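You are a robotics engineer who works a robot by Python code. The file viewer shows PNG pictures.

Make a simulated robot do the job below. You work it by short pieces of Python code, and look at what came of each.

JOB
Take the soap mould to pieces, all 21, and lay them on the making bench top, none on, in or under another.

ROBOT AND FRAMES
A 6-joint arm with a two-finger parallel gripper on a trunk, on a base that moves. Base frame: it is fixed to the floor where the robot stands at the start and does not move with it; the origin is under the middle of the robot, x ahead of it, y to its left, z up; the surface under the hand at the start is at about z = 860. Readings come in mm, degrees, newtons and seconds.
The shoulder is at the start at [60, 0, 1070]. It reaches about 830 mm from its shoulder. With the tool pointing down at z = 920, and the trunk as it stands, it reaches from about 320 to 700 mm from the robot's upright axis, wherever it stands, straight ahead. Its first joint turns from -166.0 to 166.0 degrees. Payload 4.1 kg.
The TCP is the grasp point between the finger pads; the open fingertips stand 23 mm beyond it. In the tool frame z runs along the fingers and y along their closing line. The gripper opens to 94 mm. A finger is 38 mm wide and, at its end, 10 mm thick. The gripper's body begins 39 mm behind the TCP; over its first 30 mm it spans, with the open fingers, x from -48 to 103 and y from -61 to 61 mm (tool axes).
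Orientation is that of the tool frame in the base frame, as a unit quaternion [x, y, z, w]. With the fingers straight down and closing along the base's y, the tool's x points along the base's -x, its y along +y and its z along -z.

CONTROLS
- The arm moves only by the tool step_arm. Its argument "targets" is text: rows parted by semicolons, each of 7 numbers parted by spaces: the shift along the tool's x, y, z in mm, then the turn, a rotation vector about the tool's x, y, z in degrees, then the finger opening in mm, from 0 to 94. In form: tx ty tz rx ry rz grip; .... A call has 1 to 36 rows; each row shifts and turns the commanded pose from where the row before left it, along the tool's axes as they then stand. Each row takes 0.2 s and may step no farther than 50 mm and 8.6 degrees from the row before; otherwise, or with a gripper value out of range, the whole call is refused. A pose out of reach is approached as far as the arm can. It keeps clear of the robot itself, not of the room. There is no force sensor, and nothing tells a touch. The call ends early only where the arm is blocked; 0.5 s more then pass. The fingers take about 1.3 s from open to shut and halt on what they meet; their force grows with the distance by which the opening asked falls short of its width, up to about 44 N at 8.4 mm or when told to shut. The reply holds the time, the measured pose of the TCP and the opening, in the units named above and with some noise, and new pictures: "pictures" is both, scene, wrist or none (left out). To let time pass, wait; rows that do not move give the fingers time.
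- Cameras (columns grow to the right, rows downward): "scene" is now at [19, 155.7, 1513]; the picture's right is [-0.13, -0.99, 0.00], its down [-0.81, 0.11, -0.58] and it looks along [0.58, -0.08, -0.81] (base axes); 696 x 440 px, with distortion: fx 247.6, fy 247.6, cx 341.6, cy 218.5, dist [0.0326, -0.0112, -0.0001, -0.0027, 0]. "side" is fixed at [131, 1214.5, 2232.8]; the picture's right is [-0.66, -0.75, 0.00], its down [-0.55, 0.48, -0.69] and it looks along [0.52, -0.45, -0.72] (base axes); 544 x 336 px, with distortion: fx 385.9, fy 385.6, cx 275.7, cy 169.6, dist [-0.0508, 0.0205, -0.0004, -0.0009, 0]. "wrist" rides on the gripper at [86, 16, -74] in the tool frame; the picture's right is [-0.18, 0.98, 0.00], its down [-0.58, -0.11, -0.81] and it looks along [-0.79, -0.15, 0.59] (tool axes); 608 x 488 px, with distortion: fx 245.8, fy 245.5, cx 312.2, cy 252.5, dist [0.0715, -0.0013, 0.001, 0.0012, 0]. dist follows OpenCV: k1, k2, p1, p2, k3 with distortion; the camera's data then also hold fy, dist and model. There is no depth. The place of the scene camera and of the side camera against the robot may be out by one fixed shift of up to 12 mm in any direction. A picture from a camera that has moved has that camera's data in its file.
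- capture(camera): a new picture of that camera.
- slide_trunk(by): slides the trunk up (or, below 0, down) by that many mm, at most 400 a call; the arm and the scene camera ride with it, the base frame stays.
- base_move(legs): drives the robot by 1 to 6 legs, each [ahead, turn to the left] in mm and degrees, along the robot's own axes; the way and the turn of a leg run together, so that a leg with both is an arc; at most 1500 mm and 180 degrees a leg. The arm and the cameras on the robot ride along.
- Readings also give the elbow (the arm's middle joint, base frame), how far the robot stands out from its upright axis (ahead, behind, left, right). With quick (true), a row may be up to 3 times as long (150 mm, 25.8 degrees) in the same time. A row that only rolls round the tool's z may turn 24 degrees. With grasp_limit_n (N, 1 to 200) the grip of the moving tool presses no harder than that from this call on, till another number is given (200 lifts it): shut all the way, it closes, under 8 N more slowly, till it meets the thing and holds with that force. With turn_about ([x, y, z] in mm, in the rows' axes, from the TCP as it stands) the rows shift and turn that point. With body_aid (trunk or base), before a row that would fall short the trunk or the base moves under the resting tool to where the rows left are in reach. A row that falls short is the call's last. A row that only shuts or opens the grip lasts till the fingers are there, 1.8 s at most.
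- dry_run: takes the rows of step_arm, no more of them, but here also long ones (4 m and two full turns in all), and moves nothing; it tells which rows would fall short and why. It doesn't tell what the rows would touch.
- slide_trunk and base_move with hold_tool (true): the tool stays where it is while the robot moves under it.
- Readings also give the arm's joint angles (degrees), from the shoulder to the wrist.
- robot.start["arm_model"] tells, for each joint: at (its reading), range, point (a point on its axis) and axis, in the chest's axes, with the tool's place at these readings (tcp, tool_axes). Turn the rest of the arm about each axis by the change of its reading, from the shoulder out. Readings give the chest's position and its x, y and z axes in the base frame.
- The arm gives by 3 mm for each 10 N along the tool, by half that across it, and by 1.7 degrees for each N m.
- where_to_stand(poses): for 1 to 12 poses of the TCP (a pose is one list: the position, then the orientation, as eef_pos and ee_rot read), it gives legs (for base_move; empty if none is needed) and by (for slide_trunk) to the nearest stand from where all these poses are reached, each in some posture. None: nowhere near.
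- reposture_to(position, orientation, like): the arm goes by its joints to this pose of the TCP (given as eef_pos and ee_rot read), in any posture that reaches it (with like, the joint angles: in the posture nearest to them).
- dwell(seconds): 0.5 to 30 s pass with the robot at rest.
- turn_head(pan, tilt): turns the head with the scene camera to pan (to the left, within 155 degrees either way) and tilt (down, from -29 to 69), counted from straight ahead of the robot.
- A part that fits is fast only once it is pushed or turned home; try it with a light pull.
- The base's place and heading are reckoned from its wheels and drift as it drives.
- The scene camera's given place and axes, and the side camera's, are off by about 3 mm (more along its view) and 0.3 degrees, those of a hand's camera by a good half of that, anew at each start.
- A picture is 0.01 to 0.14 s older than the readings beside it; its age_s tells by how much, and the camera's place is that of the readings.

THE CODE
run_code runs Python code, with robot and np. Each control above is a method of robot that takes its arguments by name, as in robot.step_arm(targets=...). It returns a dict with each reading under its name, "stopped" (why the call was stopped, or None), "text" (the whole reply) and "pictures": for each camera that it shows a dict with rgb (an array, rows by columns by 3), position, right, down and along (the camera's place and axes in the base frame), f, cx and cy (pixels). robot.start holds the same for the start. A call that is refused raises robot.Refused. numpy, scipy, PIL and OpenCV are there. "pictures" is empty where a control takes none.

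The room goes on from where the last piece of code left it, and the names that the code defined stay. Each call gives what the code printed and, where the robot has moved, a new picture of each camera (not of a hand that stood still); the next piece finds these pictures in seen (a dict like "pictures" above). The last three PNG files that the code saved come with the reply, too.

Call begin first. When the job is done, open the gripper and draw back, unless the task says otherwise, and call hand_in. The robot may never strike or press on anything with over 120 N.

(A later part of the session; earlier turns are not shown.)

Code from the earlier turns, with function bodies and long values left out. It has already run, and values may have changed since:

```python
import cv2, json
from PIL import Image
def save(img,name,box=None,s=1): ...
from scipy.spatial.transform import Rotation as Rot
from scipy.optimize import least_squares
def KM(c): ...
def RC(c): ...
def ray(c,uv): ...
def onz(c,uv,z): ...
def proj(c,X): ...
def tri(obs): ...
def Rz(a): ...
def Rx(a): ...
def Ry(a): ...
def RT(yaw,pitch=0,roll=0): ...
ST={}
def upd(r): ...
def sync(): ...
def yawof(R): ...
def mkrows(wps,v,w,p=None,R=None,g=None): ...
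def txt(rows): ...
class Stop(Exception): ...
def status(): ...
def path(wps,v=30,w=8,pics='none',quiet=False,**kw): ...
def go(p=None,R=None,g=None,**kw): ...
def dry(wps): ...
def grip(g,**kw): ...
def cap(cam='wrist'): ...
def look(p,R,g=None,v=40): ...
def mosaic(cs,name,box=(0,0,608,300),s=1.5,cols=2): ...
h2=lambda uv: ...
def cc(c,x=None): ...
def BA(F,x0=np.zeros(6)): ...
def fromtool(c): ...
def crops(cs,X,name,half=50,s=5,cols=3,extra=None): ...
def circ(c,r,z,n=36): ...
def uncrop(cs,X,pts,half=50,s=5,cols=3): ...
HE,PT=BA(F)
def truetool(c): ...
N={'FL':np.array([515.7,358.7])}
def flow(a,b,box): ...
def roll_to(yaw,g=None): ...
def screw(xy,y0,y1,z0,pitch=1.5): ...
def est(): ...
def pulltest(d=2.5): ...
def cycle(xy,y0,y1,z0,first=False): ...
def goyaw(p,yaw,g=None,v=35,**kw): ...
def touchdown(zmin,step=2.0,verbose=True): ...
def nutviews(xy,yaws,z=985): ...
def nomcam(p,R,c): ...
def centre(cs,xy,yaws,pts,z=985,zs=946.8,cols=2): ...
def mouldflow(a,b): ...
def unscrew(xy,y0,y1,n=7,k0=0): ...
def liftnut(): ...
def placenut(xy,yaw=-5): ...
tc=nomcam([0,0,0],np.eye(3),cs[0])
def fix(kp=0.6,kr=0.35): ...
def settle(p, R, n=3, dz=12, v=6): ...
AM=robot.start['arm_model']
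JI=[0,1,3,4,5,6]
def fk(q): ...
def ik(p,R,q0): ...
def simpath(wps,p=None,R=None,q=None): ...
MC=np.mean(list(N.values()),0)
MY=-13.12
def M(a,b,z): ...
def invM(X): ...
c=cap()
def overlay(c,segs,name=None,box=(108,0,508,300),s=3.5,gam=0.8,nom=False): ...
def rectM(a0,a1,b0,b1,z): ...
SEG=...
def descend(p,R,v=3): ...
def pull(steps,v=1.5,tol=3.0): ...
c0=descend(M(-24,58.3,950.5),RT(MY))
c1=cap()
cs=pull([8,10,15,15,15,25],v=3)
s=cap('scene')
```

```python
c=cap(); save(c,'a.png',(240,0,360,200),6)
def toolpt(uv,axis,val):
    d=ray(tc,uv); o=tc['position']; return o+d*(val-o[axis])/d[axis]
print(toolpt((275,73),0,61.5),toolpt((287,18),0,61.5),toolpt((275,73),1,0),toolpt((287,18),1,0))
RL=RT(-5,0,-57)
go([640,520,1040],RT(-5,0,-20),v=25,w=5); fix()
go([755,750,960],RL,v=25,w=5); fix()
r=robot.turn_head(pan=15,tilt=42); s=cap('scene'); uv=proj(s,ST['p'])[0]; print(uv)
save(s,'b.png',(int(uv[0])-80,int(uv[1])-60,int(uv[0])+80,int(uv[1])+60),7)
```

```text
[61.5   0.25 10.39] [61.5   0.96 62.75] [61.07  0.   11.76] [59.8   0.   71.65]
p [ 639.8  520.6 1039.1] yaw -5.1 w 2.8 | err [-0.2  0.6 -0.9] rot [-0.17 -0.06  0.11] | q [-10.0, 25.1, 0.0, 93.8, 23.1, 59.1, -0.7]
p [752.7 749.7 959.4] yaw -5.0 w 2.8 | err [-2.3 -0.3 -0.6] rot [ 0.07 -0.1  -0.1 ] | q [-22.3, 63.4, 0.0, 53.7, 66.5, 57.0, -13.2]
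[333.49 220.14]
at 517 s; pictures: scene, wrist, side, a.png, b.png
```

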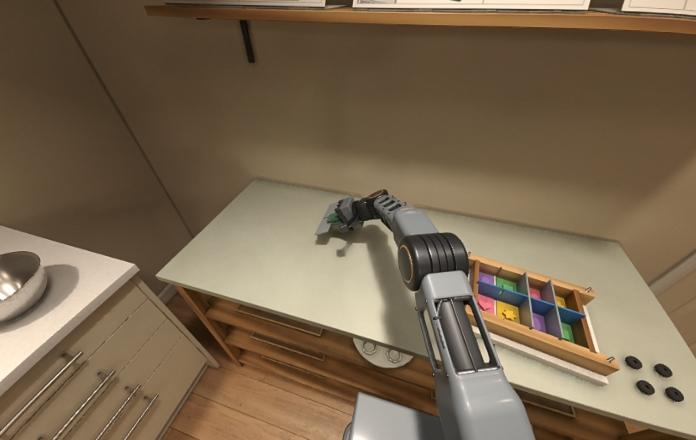

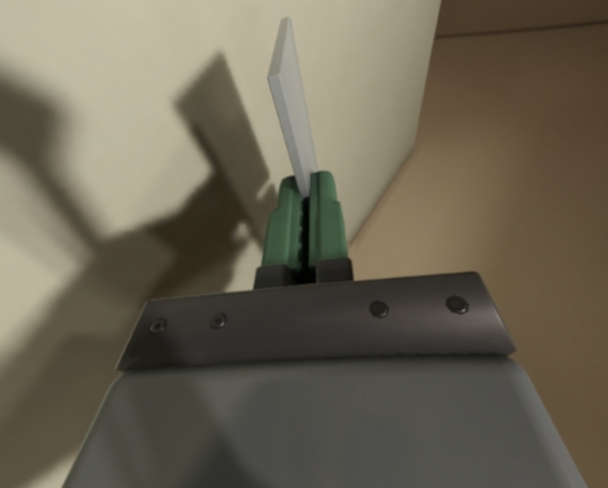

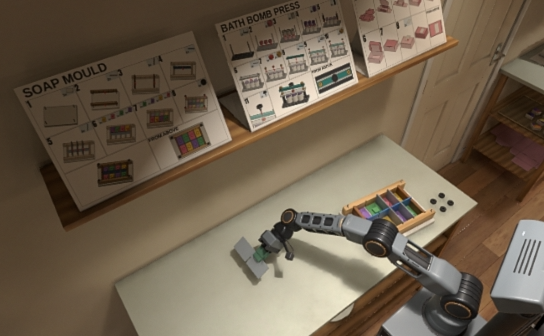

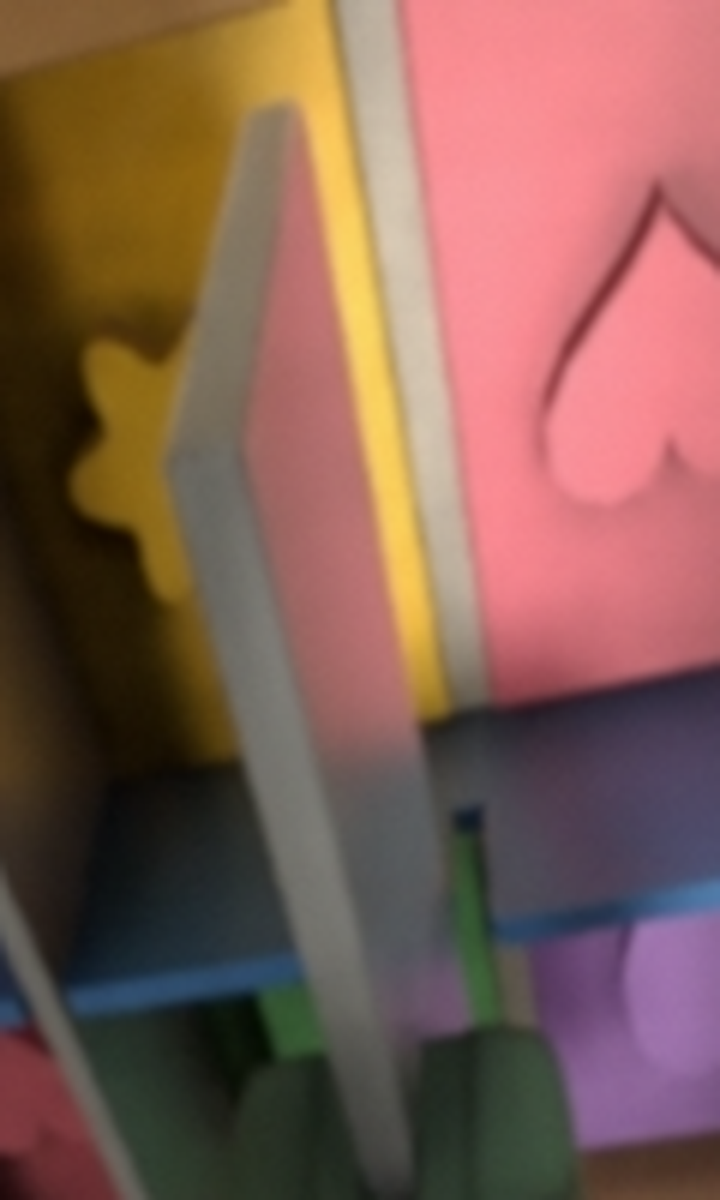

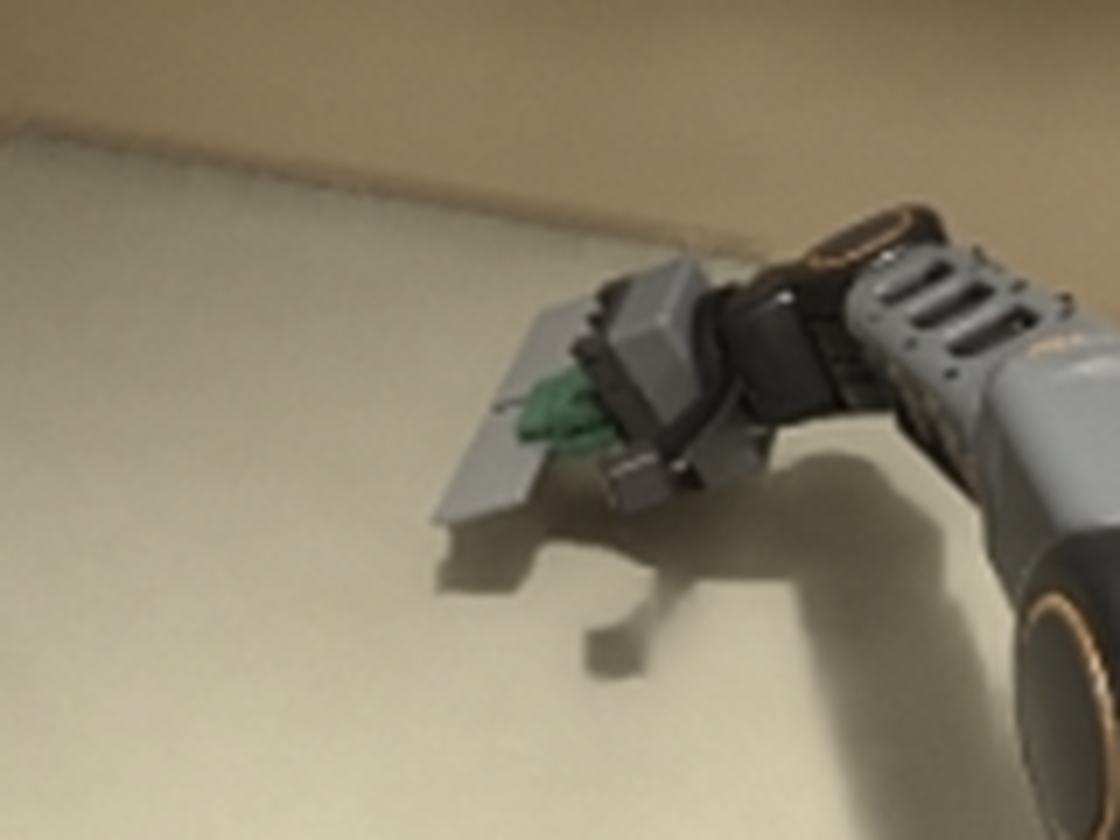

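```python
settle([755,750,903],RL,dz=24); cs=[cap()]; print(status())
for z in (900,898):
    go([755,750,z],v=1.2); cs.append(cap())
mosaic(cs,'a.png',box=(158,0,408,300),s=2.2,cols=3)
```

```text
p [755.3 750.5 901.2] yaw -5.0 w 2.8 | err [ 0.3  0.5 -1.8] rot [-0.18  0.2   0.07] | q [-22.2, 70.5, 0.0, 50.3, 68.9, 56.1, -17.4]
p [756.3 749.8 897.9] yaw -4.7 w 2.8 | err [ 1.3 -0.2 -2.1] rot [-0.02  0.41 -0.08] | q [-22.1, 70.9, 0.0, 50.1, 69.0, 56.1, -17.6]
p [755.7 749.3 898.1] yaw -4.7 w 2.8 | err [ 0.7 -0.7  0.1] rot [-0.02  0.41 -0.08] | q [-22.1, 71.2, 0.0, 49.9, 69.0, 56.1, -17.7]
at 521 s; pictures: scene, wrist, side, a.png
```

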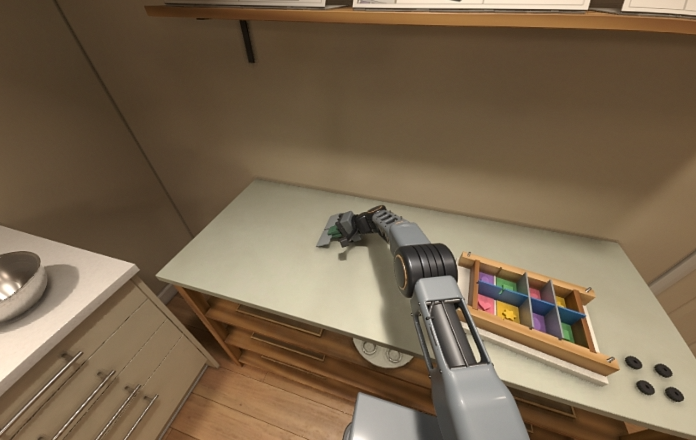

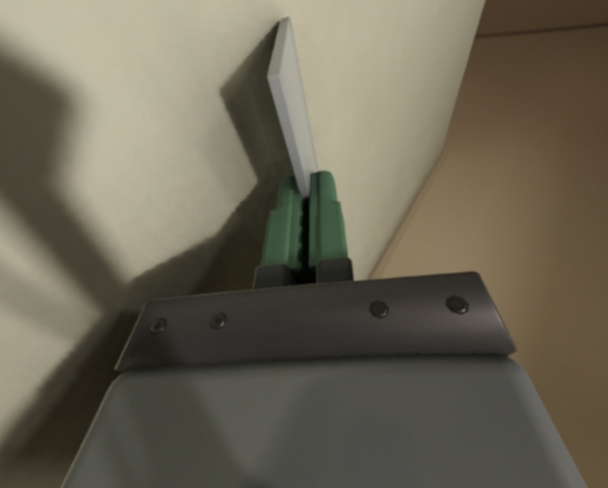

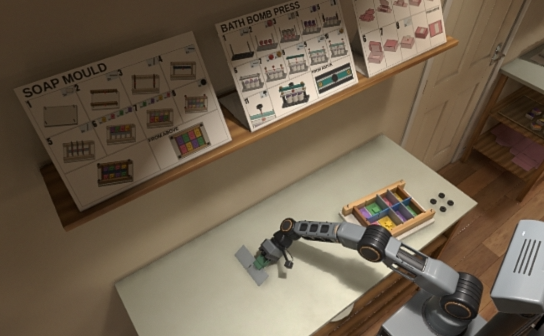

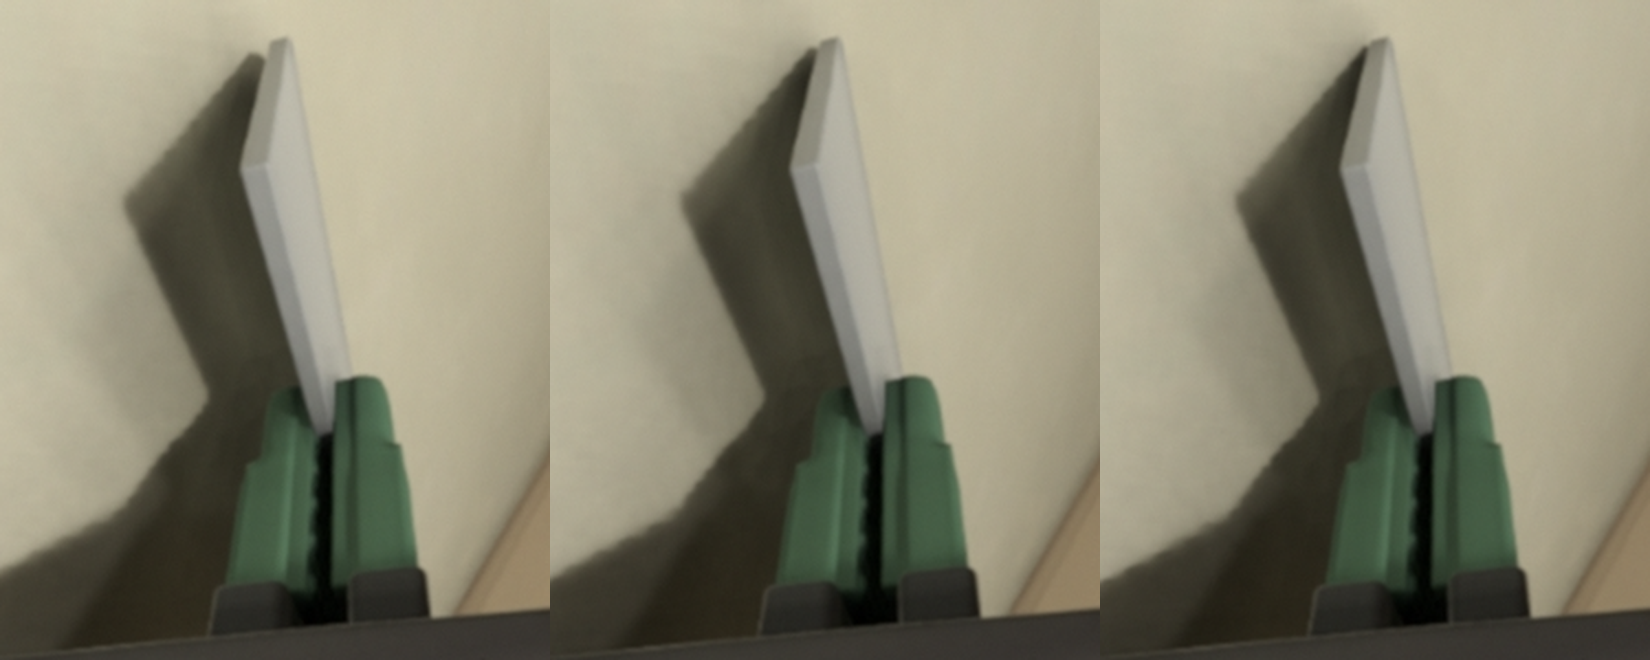

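```python
def letdown(w0,w1,back=30):
    cs=[cap()]
    ws=list(np.linspace(w0,w1,6))
    path([(None,None,w) for w in ws]+[(None,None,w1)]*2,quiet=True); cs.append(cap()); print(status())
    h=ST['cR'][:,2].copy(); h[2]=0; h/=np.linalg.norm(h)
    for d in (8,8,back-16):
        go(ST['cp']-h*d,v=2,quiet=True); cs.append(cap())
    go(ST['cp']-h*10+[0,0,50],v=10); cs.append(cap())
    return cs
go(ST['cp']+[0,0,-1.5],v=1)
cs=letdown(7,28)
mosaic(cs,'a.png',box=(108,0,408,300),s=1.8,cols=3)
```

```text
p [756.1 750.6 896.3] yaw -4.7 w 2.8 | err [ 1.1  0.6 -0.2] rot [-0.02  0.41 -0.08] | q [-22.1, 71.3, 0.0, 49.8, 69.1, 56.0, -17.8]
p [755.6 750.5 896.2] yaw -4.7 w 28.7 | err [ 0.6  0.5 -0.3] rot [-0.02  0.51 -0.03] | q [-22.1, 71.3, 0.0, 49.9, 69.0, 56.0, -17.7]
p [751.8 708.8 945.7] yaw -4.8 w 28.7 | err [ 0.29 -1.35 -0.8 ] rot [ 0.08  0.25 -0.04] | q [-18.6, 62.0, 0.0, 59.0, 67.7, 58.9, -18.9]
at 530 s; pictures: scene, wrist, side, a.png
```

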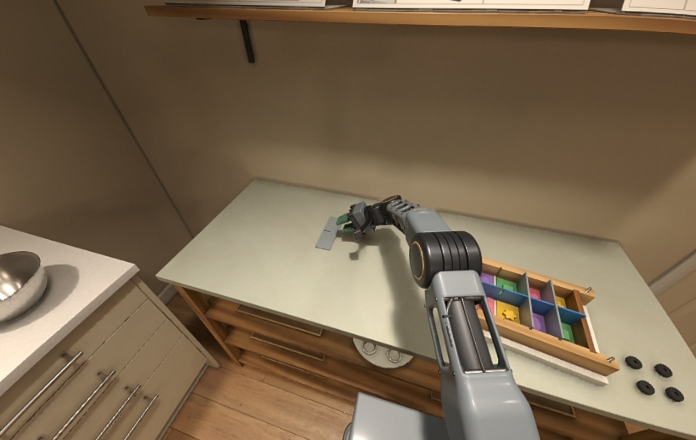

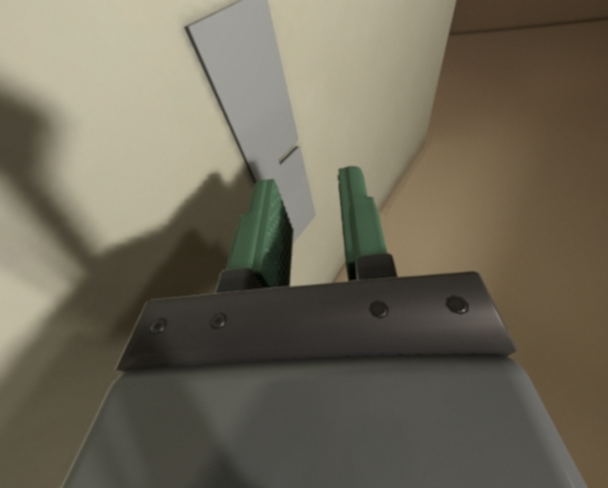

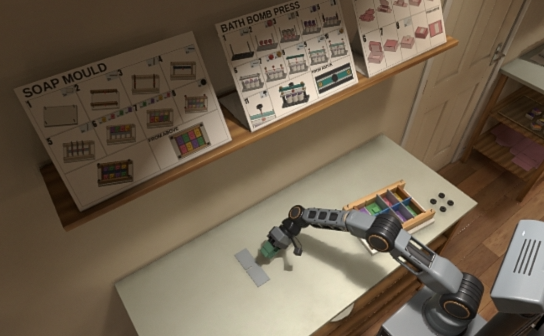

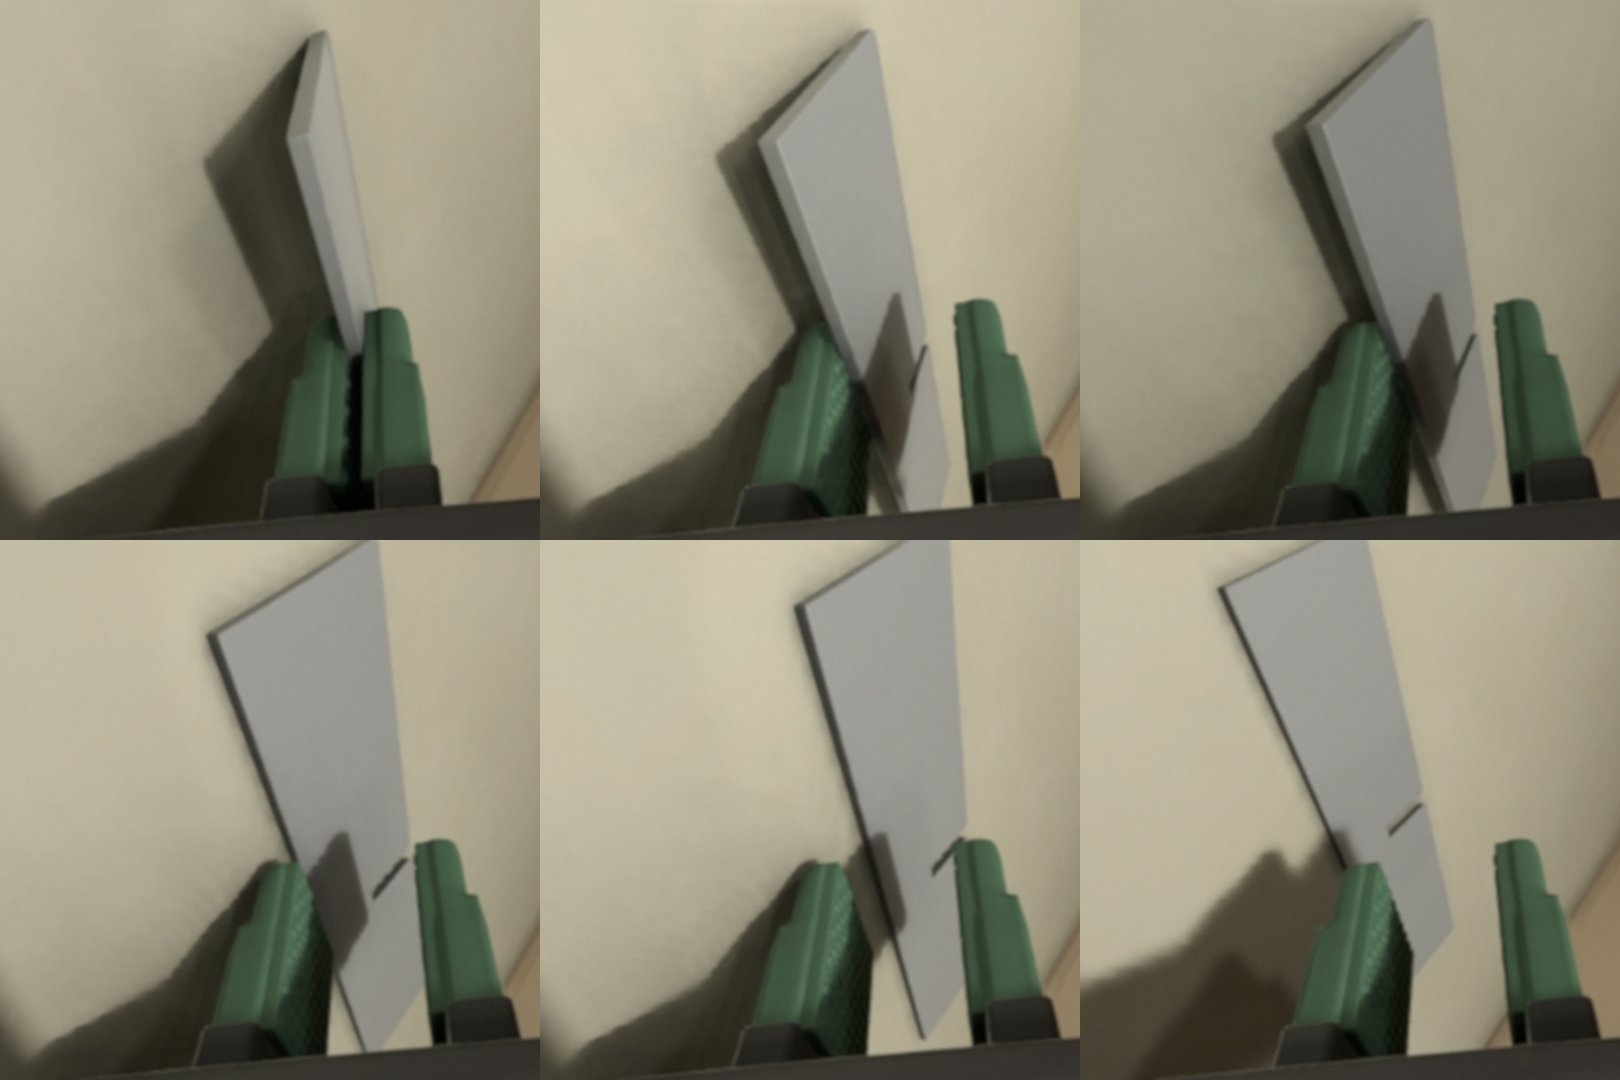

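```python
def backhome():
    go([640,520,1040],RT(-5,0,-15),24,v=35,w=7,quiet=True); ST['yaw']=-5; fix()
def takecross(b):
    go(M(-24,b,1020),RT(MY),24,quiet=True); ST['yaw']=MY; fix()
    settle(M(-24,b,972),RT(MY),dz=24); c=cap(); overlay(c,SEG,'b.png',s=2.5)
    c0=descend(M(-24,b,950.5),RT(MY)); print(status())
    grip(0,grasp_limit_n=40); c1=cap()
    cs=pull([3,4,8,10,15,15,15,25],v=3)
    mosaic([c0,c1,cs[1],cs[min(3,len(cs)-1)],cs[-2],cs[-1]],'a.png',box=(108,0,508,300),s=1.3,cols=3)
backhome(); takecross(0)
```

```text
p [550.  198.9 951.2] yaw -13.1 w 24.7 | err [0.13 0.07 0.7 ] rot [-0.04 -0.34 -0.02] | q [24.3, 26.9, 0.0, 106.2, 0.3, 46.6, -15.5]
p [550.  199.6 950.4] yaw -13.1 w 2.8 | err [ 0.13  0.77 -0.1 ] rot [-0.04 -0.34 -0.02] | q [24.4, 26.8, 0.0, 106.4, 0.3, 46.5, -15.6]
dz 3 moved 3.9 p [549.7 199.9 954.3] yaw -13.1 w 2.8 | err [-0.17  1.07  0.8 ] rot [-0.04 -0.34 -0.02] | q [24.4, 26.5, 0.0, 106.3, 0.3, 47.0, -15.6]
dz 4 moved 2.5 p [550.2 200.8 956.8] yaw -13.1 w 2.8 | err [ 0.33  1.97 -0.7 ] rot [-0.04 -0.34 -0.02] | q [24.4, 26.1, 0.0, 106.2, 0.3, 47.5, -15.6]
dz 8 moved 8.0 p [550.3 200.1 964.8] yaw -13.1 w 2.8 | err [ 0.43  1.27 -0.7 ] rot [-0.04 -0.34 -0.02] | q [24.4, 25.3, 0.0, 105.9, 0.3, 48.6, -15.6]
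dz 10 moved 9.8 p [550.7 199.5 974.6] yaw -13.1 w 2.8 | err [ 0.83  0.67 -0.9 ] rot [-0.04 -0.34 -0.02] | q [24.4, 24.3, 0.0, 105.4, 0.2, 50.1, -15.5]
dz 15 moved 16.3 p [550.2 199.6 990.9] yaw -13.1 w 2.8 | err [0.33 0.77 0.4 ] rot [-0.04 -0.34 -0.02] | q [24.4, 22.8, 0.0, 104.6, 0.2, 52.3, -15.5]
dz 15 moved 13.7 p [ 550.1  198.4 1004.6] yaw -13.1 w 2.8 | err [ 0.23 -0.43 -0.9 ] rot [-0.03 -0.23 -0.02] | q [24.4, 21.4, 0.0, 103.8, 0.2, 54.6, -15.5]
dz 15 moved 16.2 p [ 550.8  199.3 1020.8] yaw -13.1 w 2.8 | err [0.93 0.47 0.3 ] rot [-0.04 -0.34 -0.02] | q [24.4, 20.1, 0.0, 102.9, 0.2, 56.8, -15.5]
dz 25 moved 24.9 p [ 550.   199.5 1045.7] yaw -13.1 w 2.8 | err [0.13 0.67 0.2 ] rot [-0.04 -0.34 -0.02] | q [24.4, 18.1, 0.0, 101.0, 0.2, 60.6, -15.5]
at 551 s; pictures: scene, wrist, side, b.png, a.png
```

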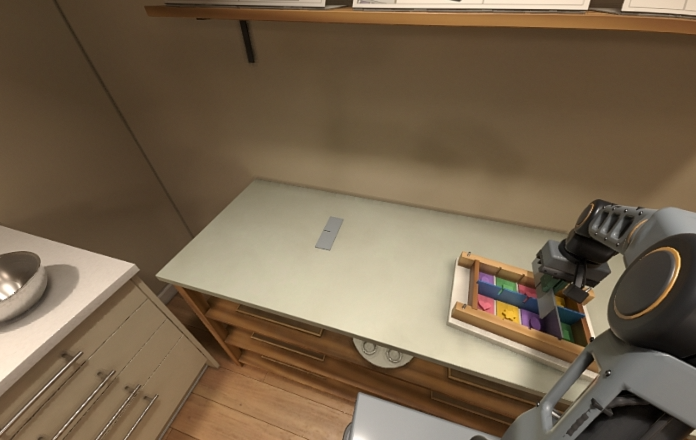

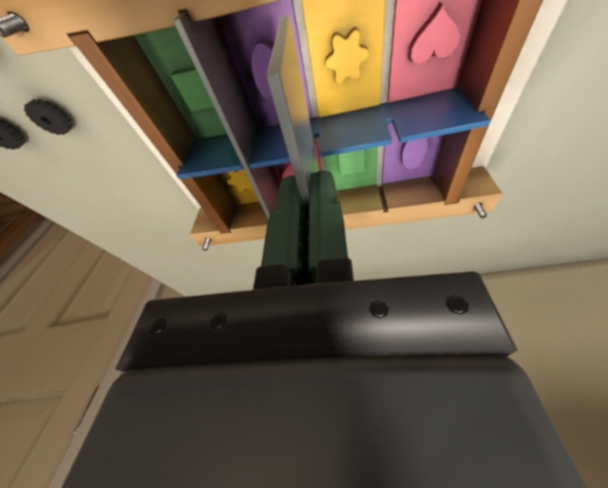

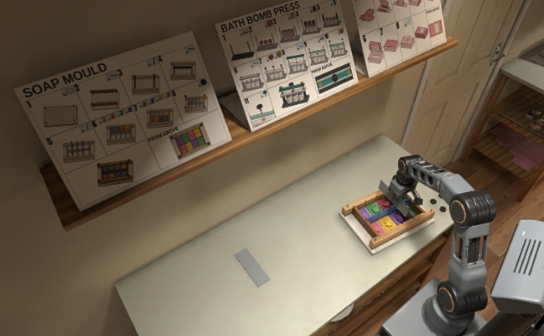

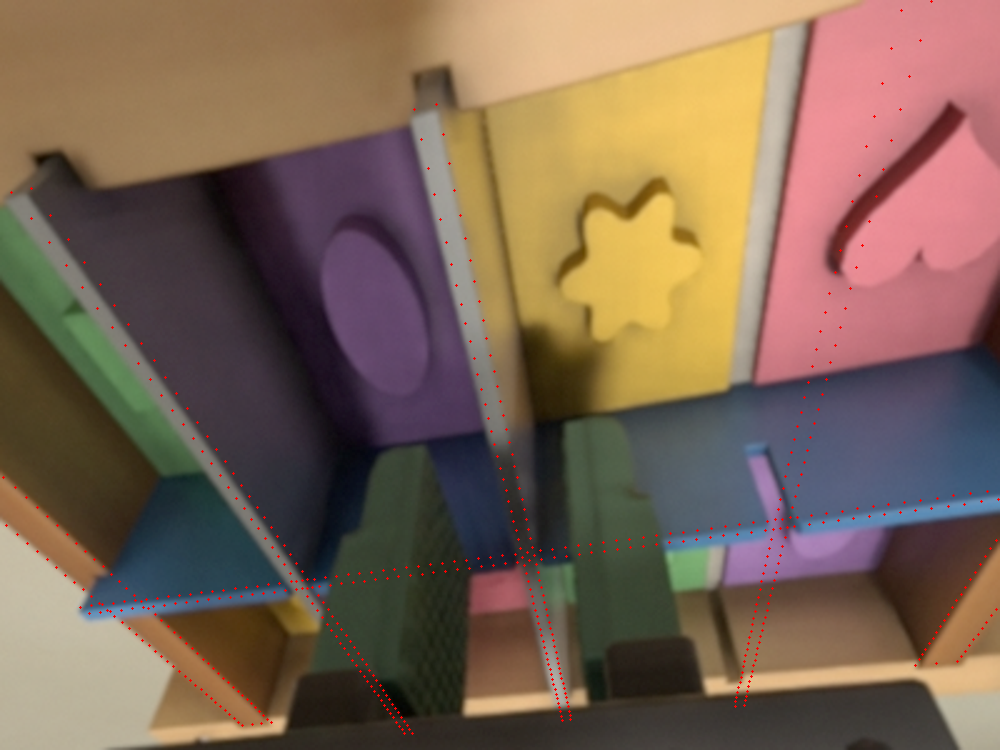

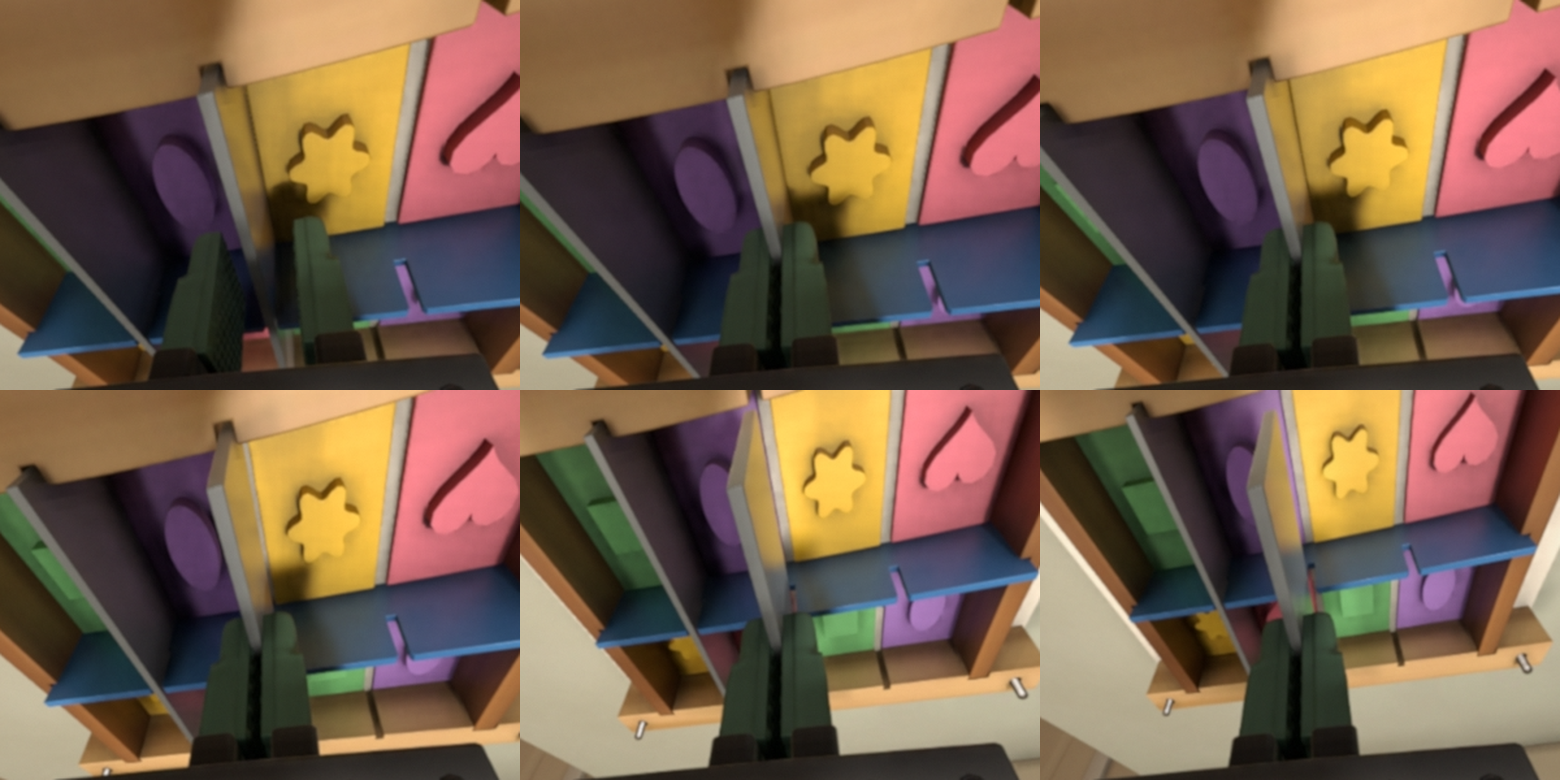

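```python
def layflat(xy,z,R=RL,w0=7,w1=28,name='c.png',back=30):
    go([640,520,1040],RT(-5,0,-20),v=25,w=5,quiet=True); fix()
    go([*xy,965],R,v=25,w=5,quiet=True); fix()
    settle([*xy,z+6],R,dz=24); fix(); go([*xy,z],v=1.2)
    cs=letdown(w0,w1,back)
    mosaic(cs,name,box=(108,0,408,300),s=1.5,cols=3)
layflat([748,665],896.8)
backhome(); takecross(-58.4)
```

```text
p [748.4 666.  895.6] yaw -5.1 w 2.8 | err [ 0.4  1.  -1.2] rot [-0.01 -0.09  0.03] | q [-14.6, 64.5, 0.0, 63.5, 70.3, 59.1, -28.0]
p [748.8 666.5 895.9] yaw -5.1 w 28.5 | err [ 0.8  1.5 -0.9] rot [0.16 0.21 0.19] | q [-14.7, 64.6, 0.0, 63.1, 70.0, 59.2, -27.4]
p [744.4 625.1 946.7] yaw -5.2 w 28.5 | err [-0.06 -0.06 -0.1 ] rot [0.16 0.06 0.24] | q [-10.8, 57.0, 0.0, 68.6, 67.1, 62.9, -26.4]
p [537.1 142.  952. ] yaw -13.0 w 24.3 | err [0.48 0.05 1.5 ] rot [ 0.1  -0.13 -0.15] | q [31.3, 29.8, 0.0, 101.6, -0.2, 48.5, -22.2]
p [537. 142. 952.] yaw -13.0 w 2.7 | err [0.38 0.05 1.5 ] rot [ 0.1  -0.13 -0.15] | q [31.3, 29.8, 0.0, 101.6, -0.2, 48.5, -22.2]
dz 3 moved 2.2 p [538.8 140.8 954.2] yaw -13.0 w 2.7 | err [ 2.18 -1.15  0.7 ] rot [ 0.11 -0.01 -0.15] | q [31.3, 29.5, 0.0, 101.5, -0.2, 49.0, -22.2]
dz 4 moved 1.4 p [537.  141.  955.6] yaw -13.0 w 2.7 | err [ 0.38 -0.95 -1.9 ] rot [ 0.11 -0.01 -0.15] | q [31.3, 29.1, 0.0, 101.4, -0.2, 49.4, -22.2]
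dz 8 moved 10.3 p [537.4 140.7 965.9] yaw -13.0 w 2.7 | err [ 0.78 -1.25  0.4 ] rot [ 0.1  -0.13 -0.15] | q [31.3, 28.3, 0.0, 101.0, -0.2, 50.6, -22.2]
dz 10 moved 9.5 p [536.9 141.9 975.4] yaw -13.0 w 2.7 | err [ 0.28 -0.05 -0.1 ] rot [ 0.1  -0.13 -0.15] | q [31.3, 27.3, 0.0, 100.7, -0.2, 51.9, -22.3]
dz 15 moved 16.3 p [537.  142.4 991.7] yaw -13.0 w 2.7 | err [0.38 0.45 1.2 ] rot [ 0.1  -0.13 -0.15] | q [31.3, 25.8, 0.0, 100.0, -0.2, 54.1, -22.3]
dz 15 moved 15.0 p [ 536.8  142.  1006.7] yaw -13.0 w 2.7 | err [0.18 0.05 1.2 ] rot [ 0.11 -0.01 -0.15] | q [31.3, 24.5, 0.0, 99.1, -0.2, 56.3, -22.3]
dz 15 moved 14.0 p [ 535.6  141.5 1020.7] yaw -13.0 w 2.7 | err [-1.02 -0.45  0.2 ] rot [ 0.11 -0.01 -0.15] | q [31.3, 23.3, 0.0, 98.2, -0.2, 58.4, -22.3]
dz 25 moved 24.3 p [ 537.   141.9 1045. ] yaw -13.0 w 2.7 | err [ 0.38 -0.05 -0.5 ] rot [ 0.11 -0.01 -0.15] | q [31.3, 21.4, 0.0, 96.3, -0.2, 62.2, -22.3]
at 589 s; pictures: scene, wrist, side, c.png, b.png, a.png
```

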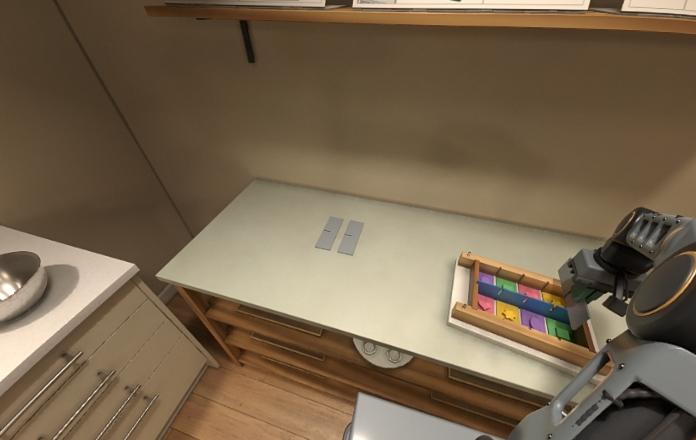

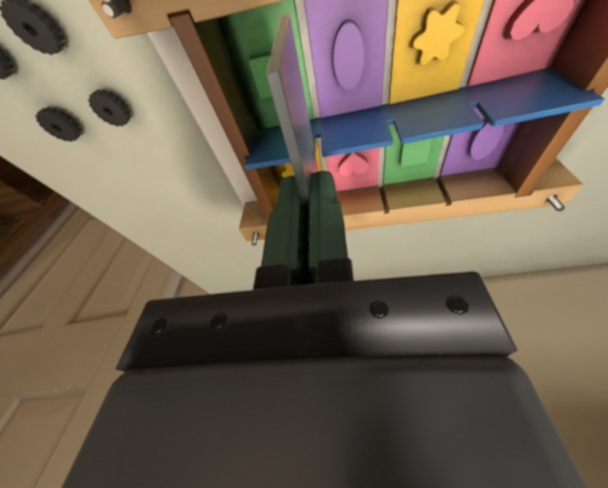

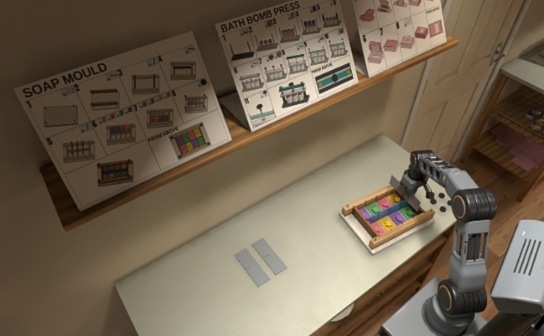

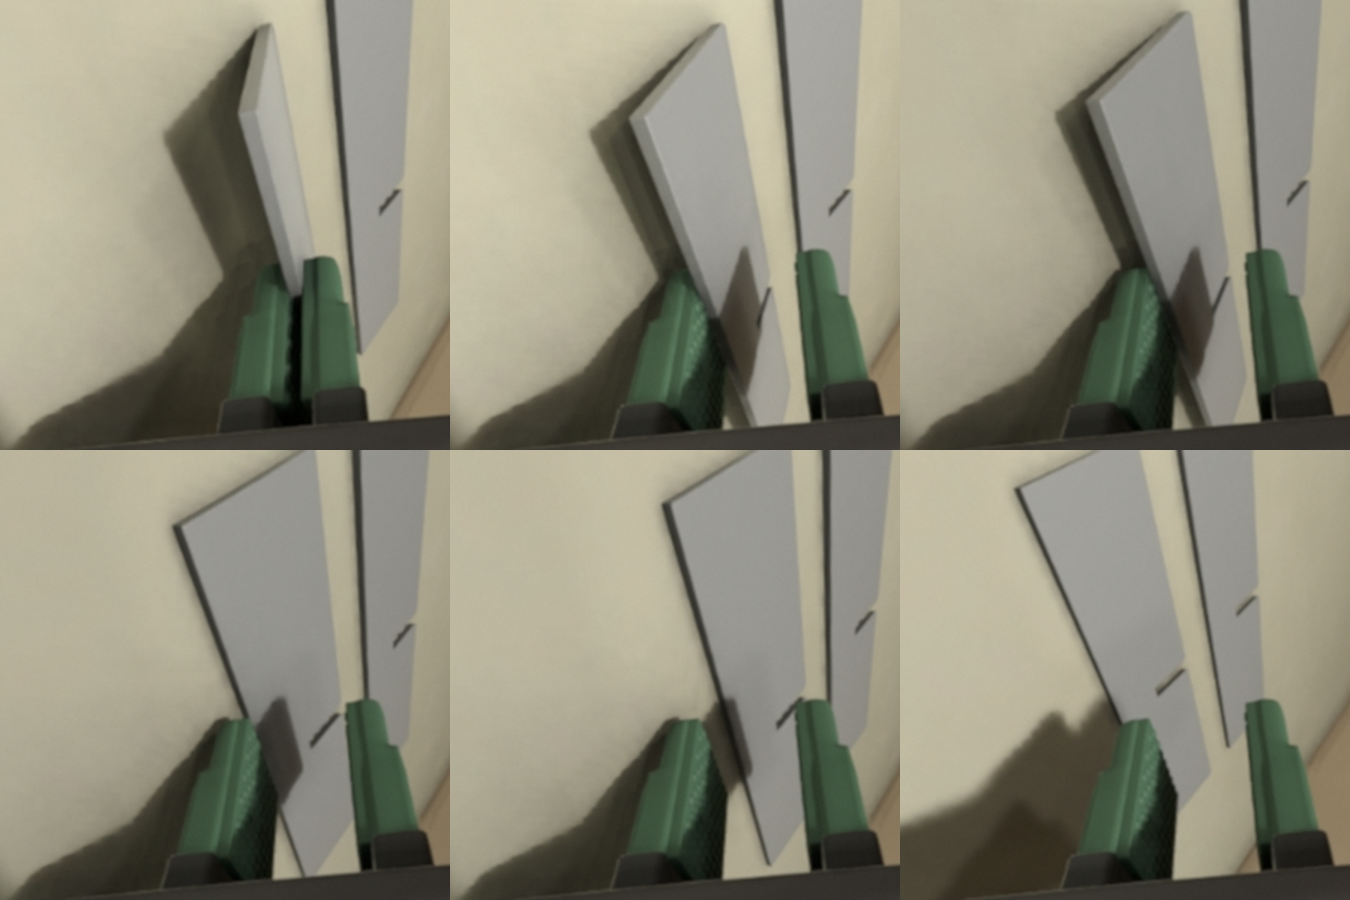

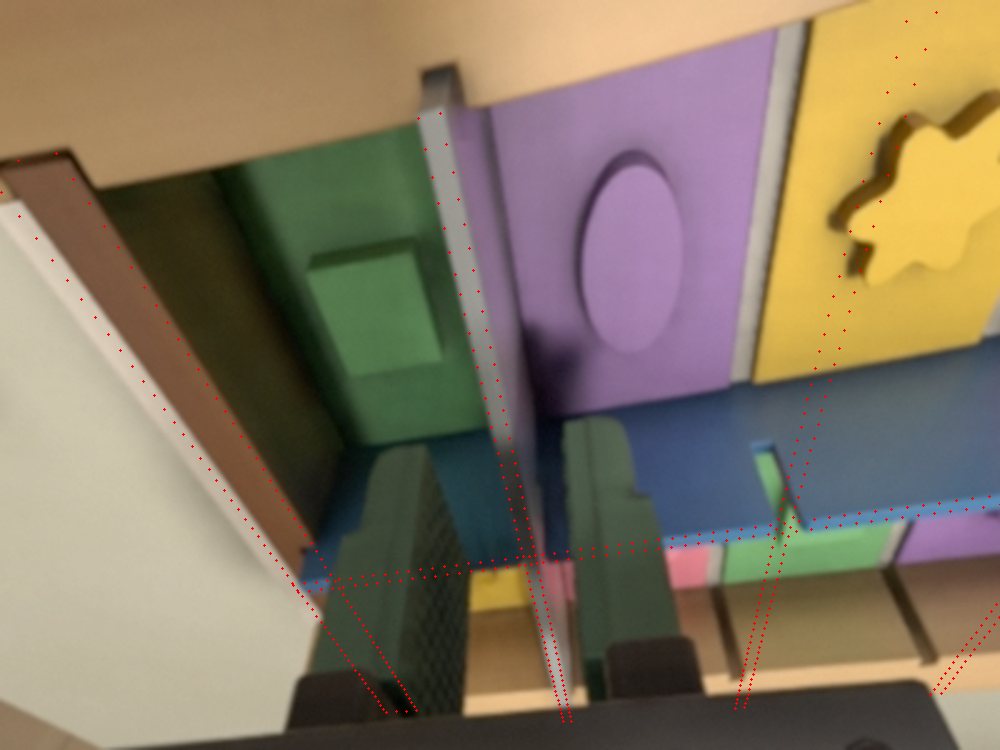

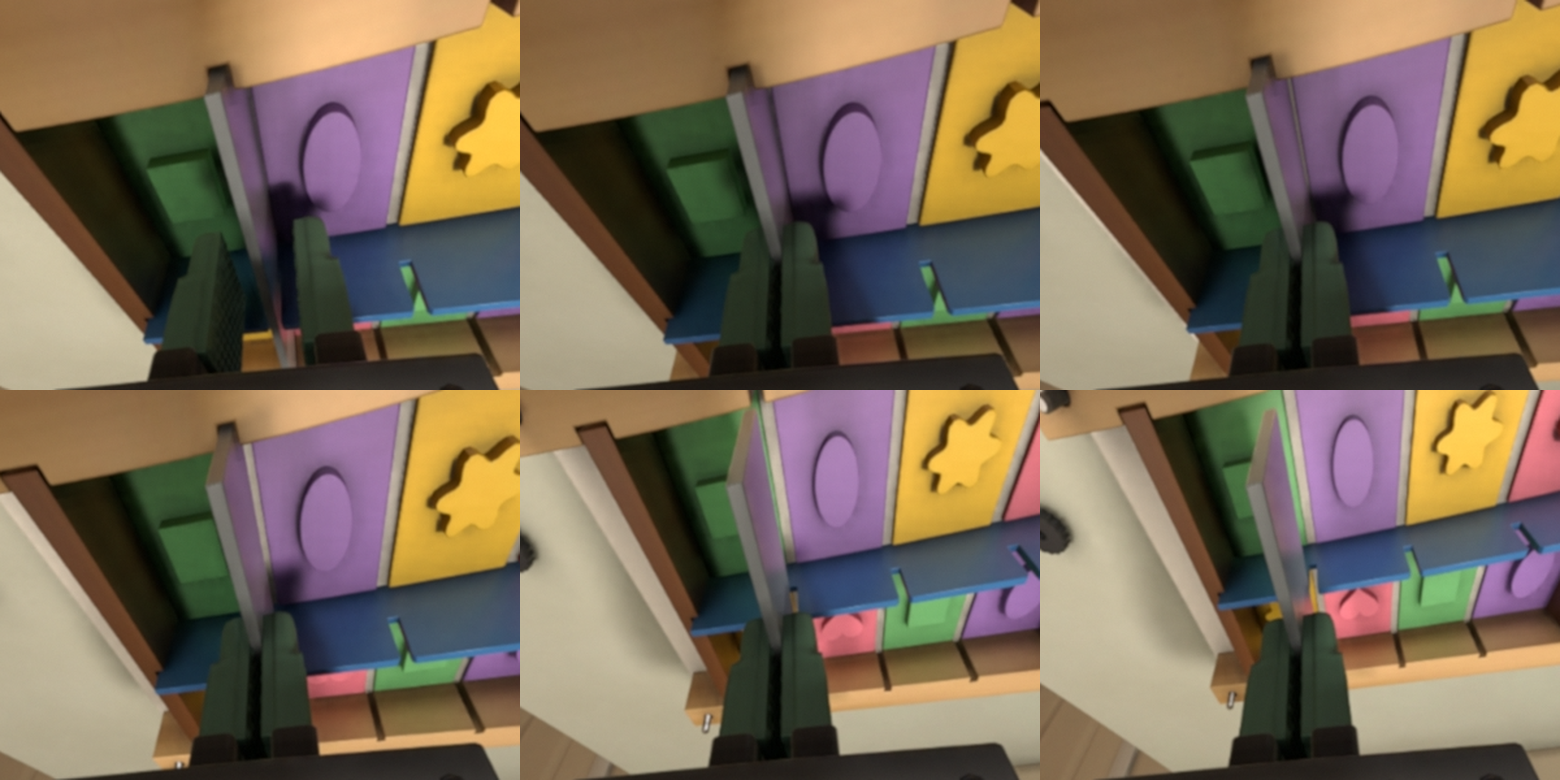

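```python
layflat([741,580],897.0)
backhome()
YL=MY+90
goyaw(M(0.3,0,1030),YL,24,quiet=True); fix()
settle(M(0.3,0,972),RT(YL),dz=24); c=cap(); print(status())
SEG=rectM(-1.5,1.5,-120,120,942.5)+rectM(-87,87,116,128,931.5)+rectM(-87,87,-128,-116,931.5)
overlay(c,SEG,'b.png',s=3)
```

```text
p [740.2 579.2 897.1] yaw -5.1 w 2.7 | err [-0.8 -0.8  0.1] rot [-0.03 -0.03  0.04] | q [-6.2, 61.3, 0.0, 70.0, 67.8, 63.9, -33.9]
p [740.6 578.7 897.1] yaw -4.8 w 28.3 | err [-0.4 -1.3  0.1] rot [ 0.12  0.18 -0.12] | q [-6.2, 61.5, 0.0, 69.5, 67.4, 64.3, -33.7]
p [737.6 538.9 947.4] yaw -4.8 w 28.3 | err [ 0.11 -1.25  0.4 ] rot [ 0.12  0.18 -0.12] | q [-2.1, 55.1, 0.0, 72.4, 64.0, 68.6, -31.6]
p [572.3 193.2 971.5] yaw 76.9 w 24.7 | err [-1.24 -0.11 -0.5 ] rot [-0.18 -0.14 -0.05] | q [23.8, 28.3, 0.0, 99.7, 0.1, 52.3, -104.9]
at 616 s; pictures: scene, wrist, side, c.png, b.png
```

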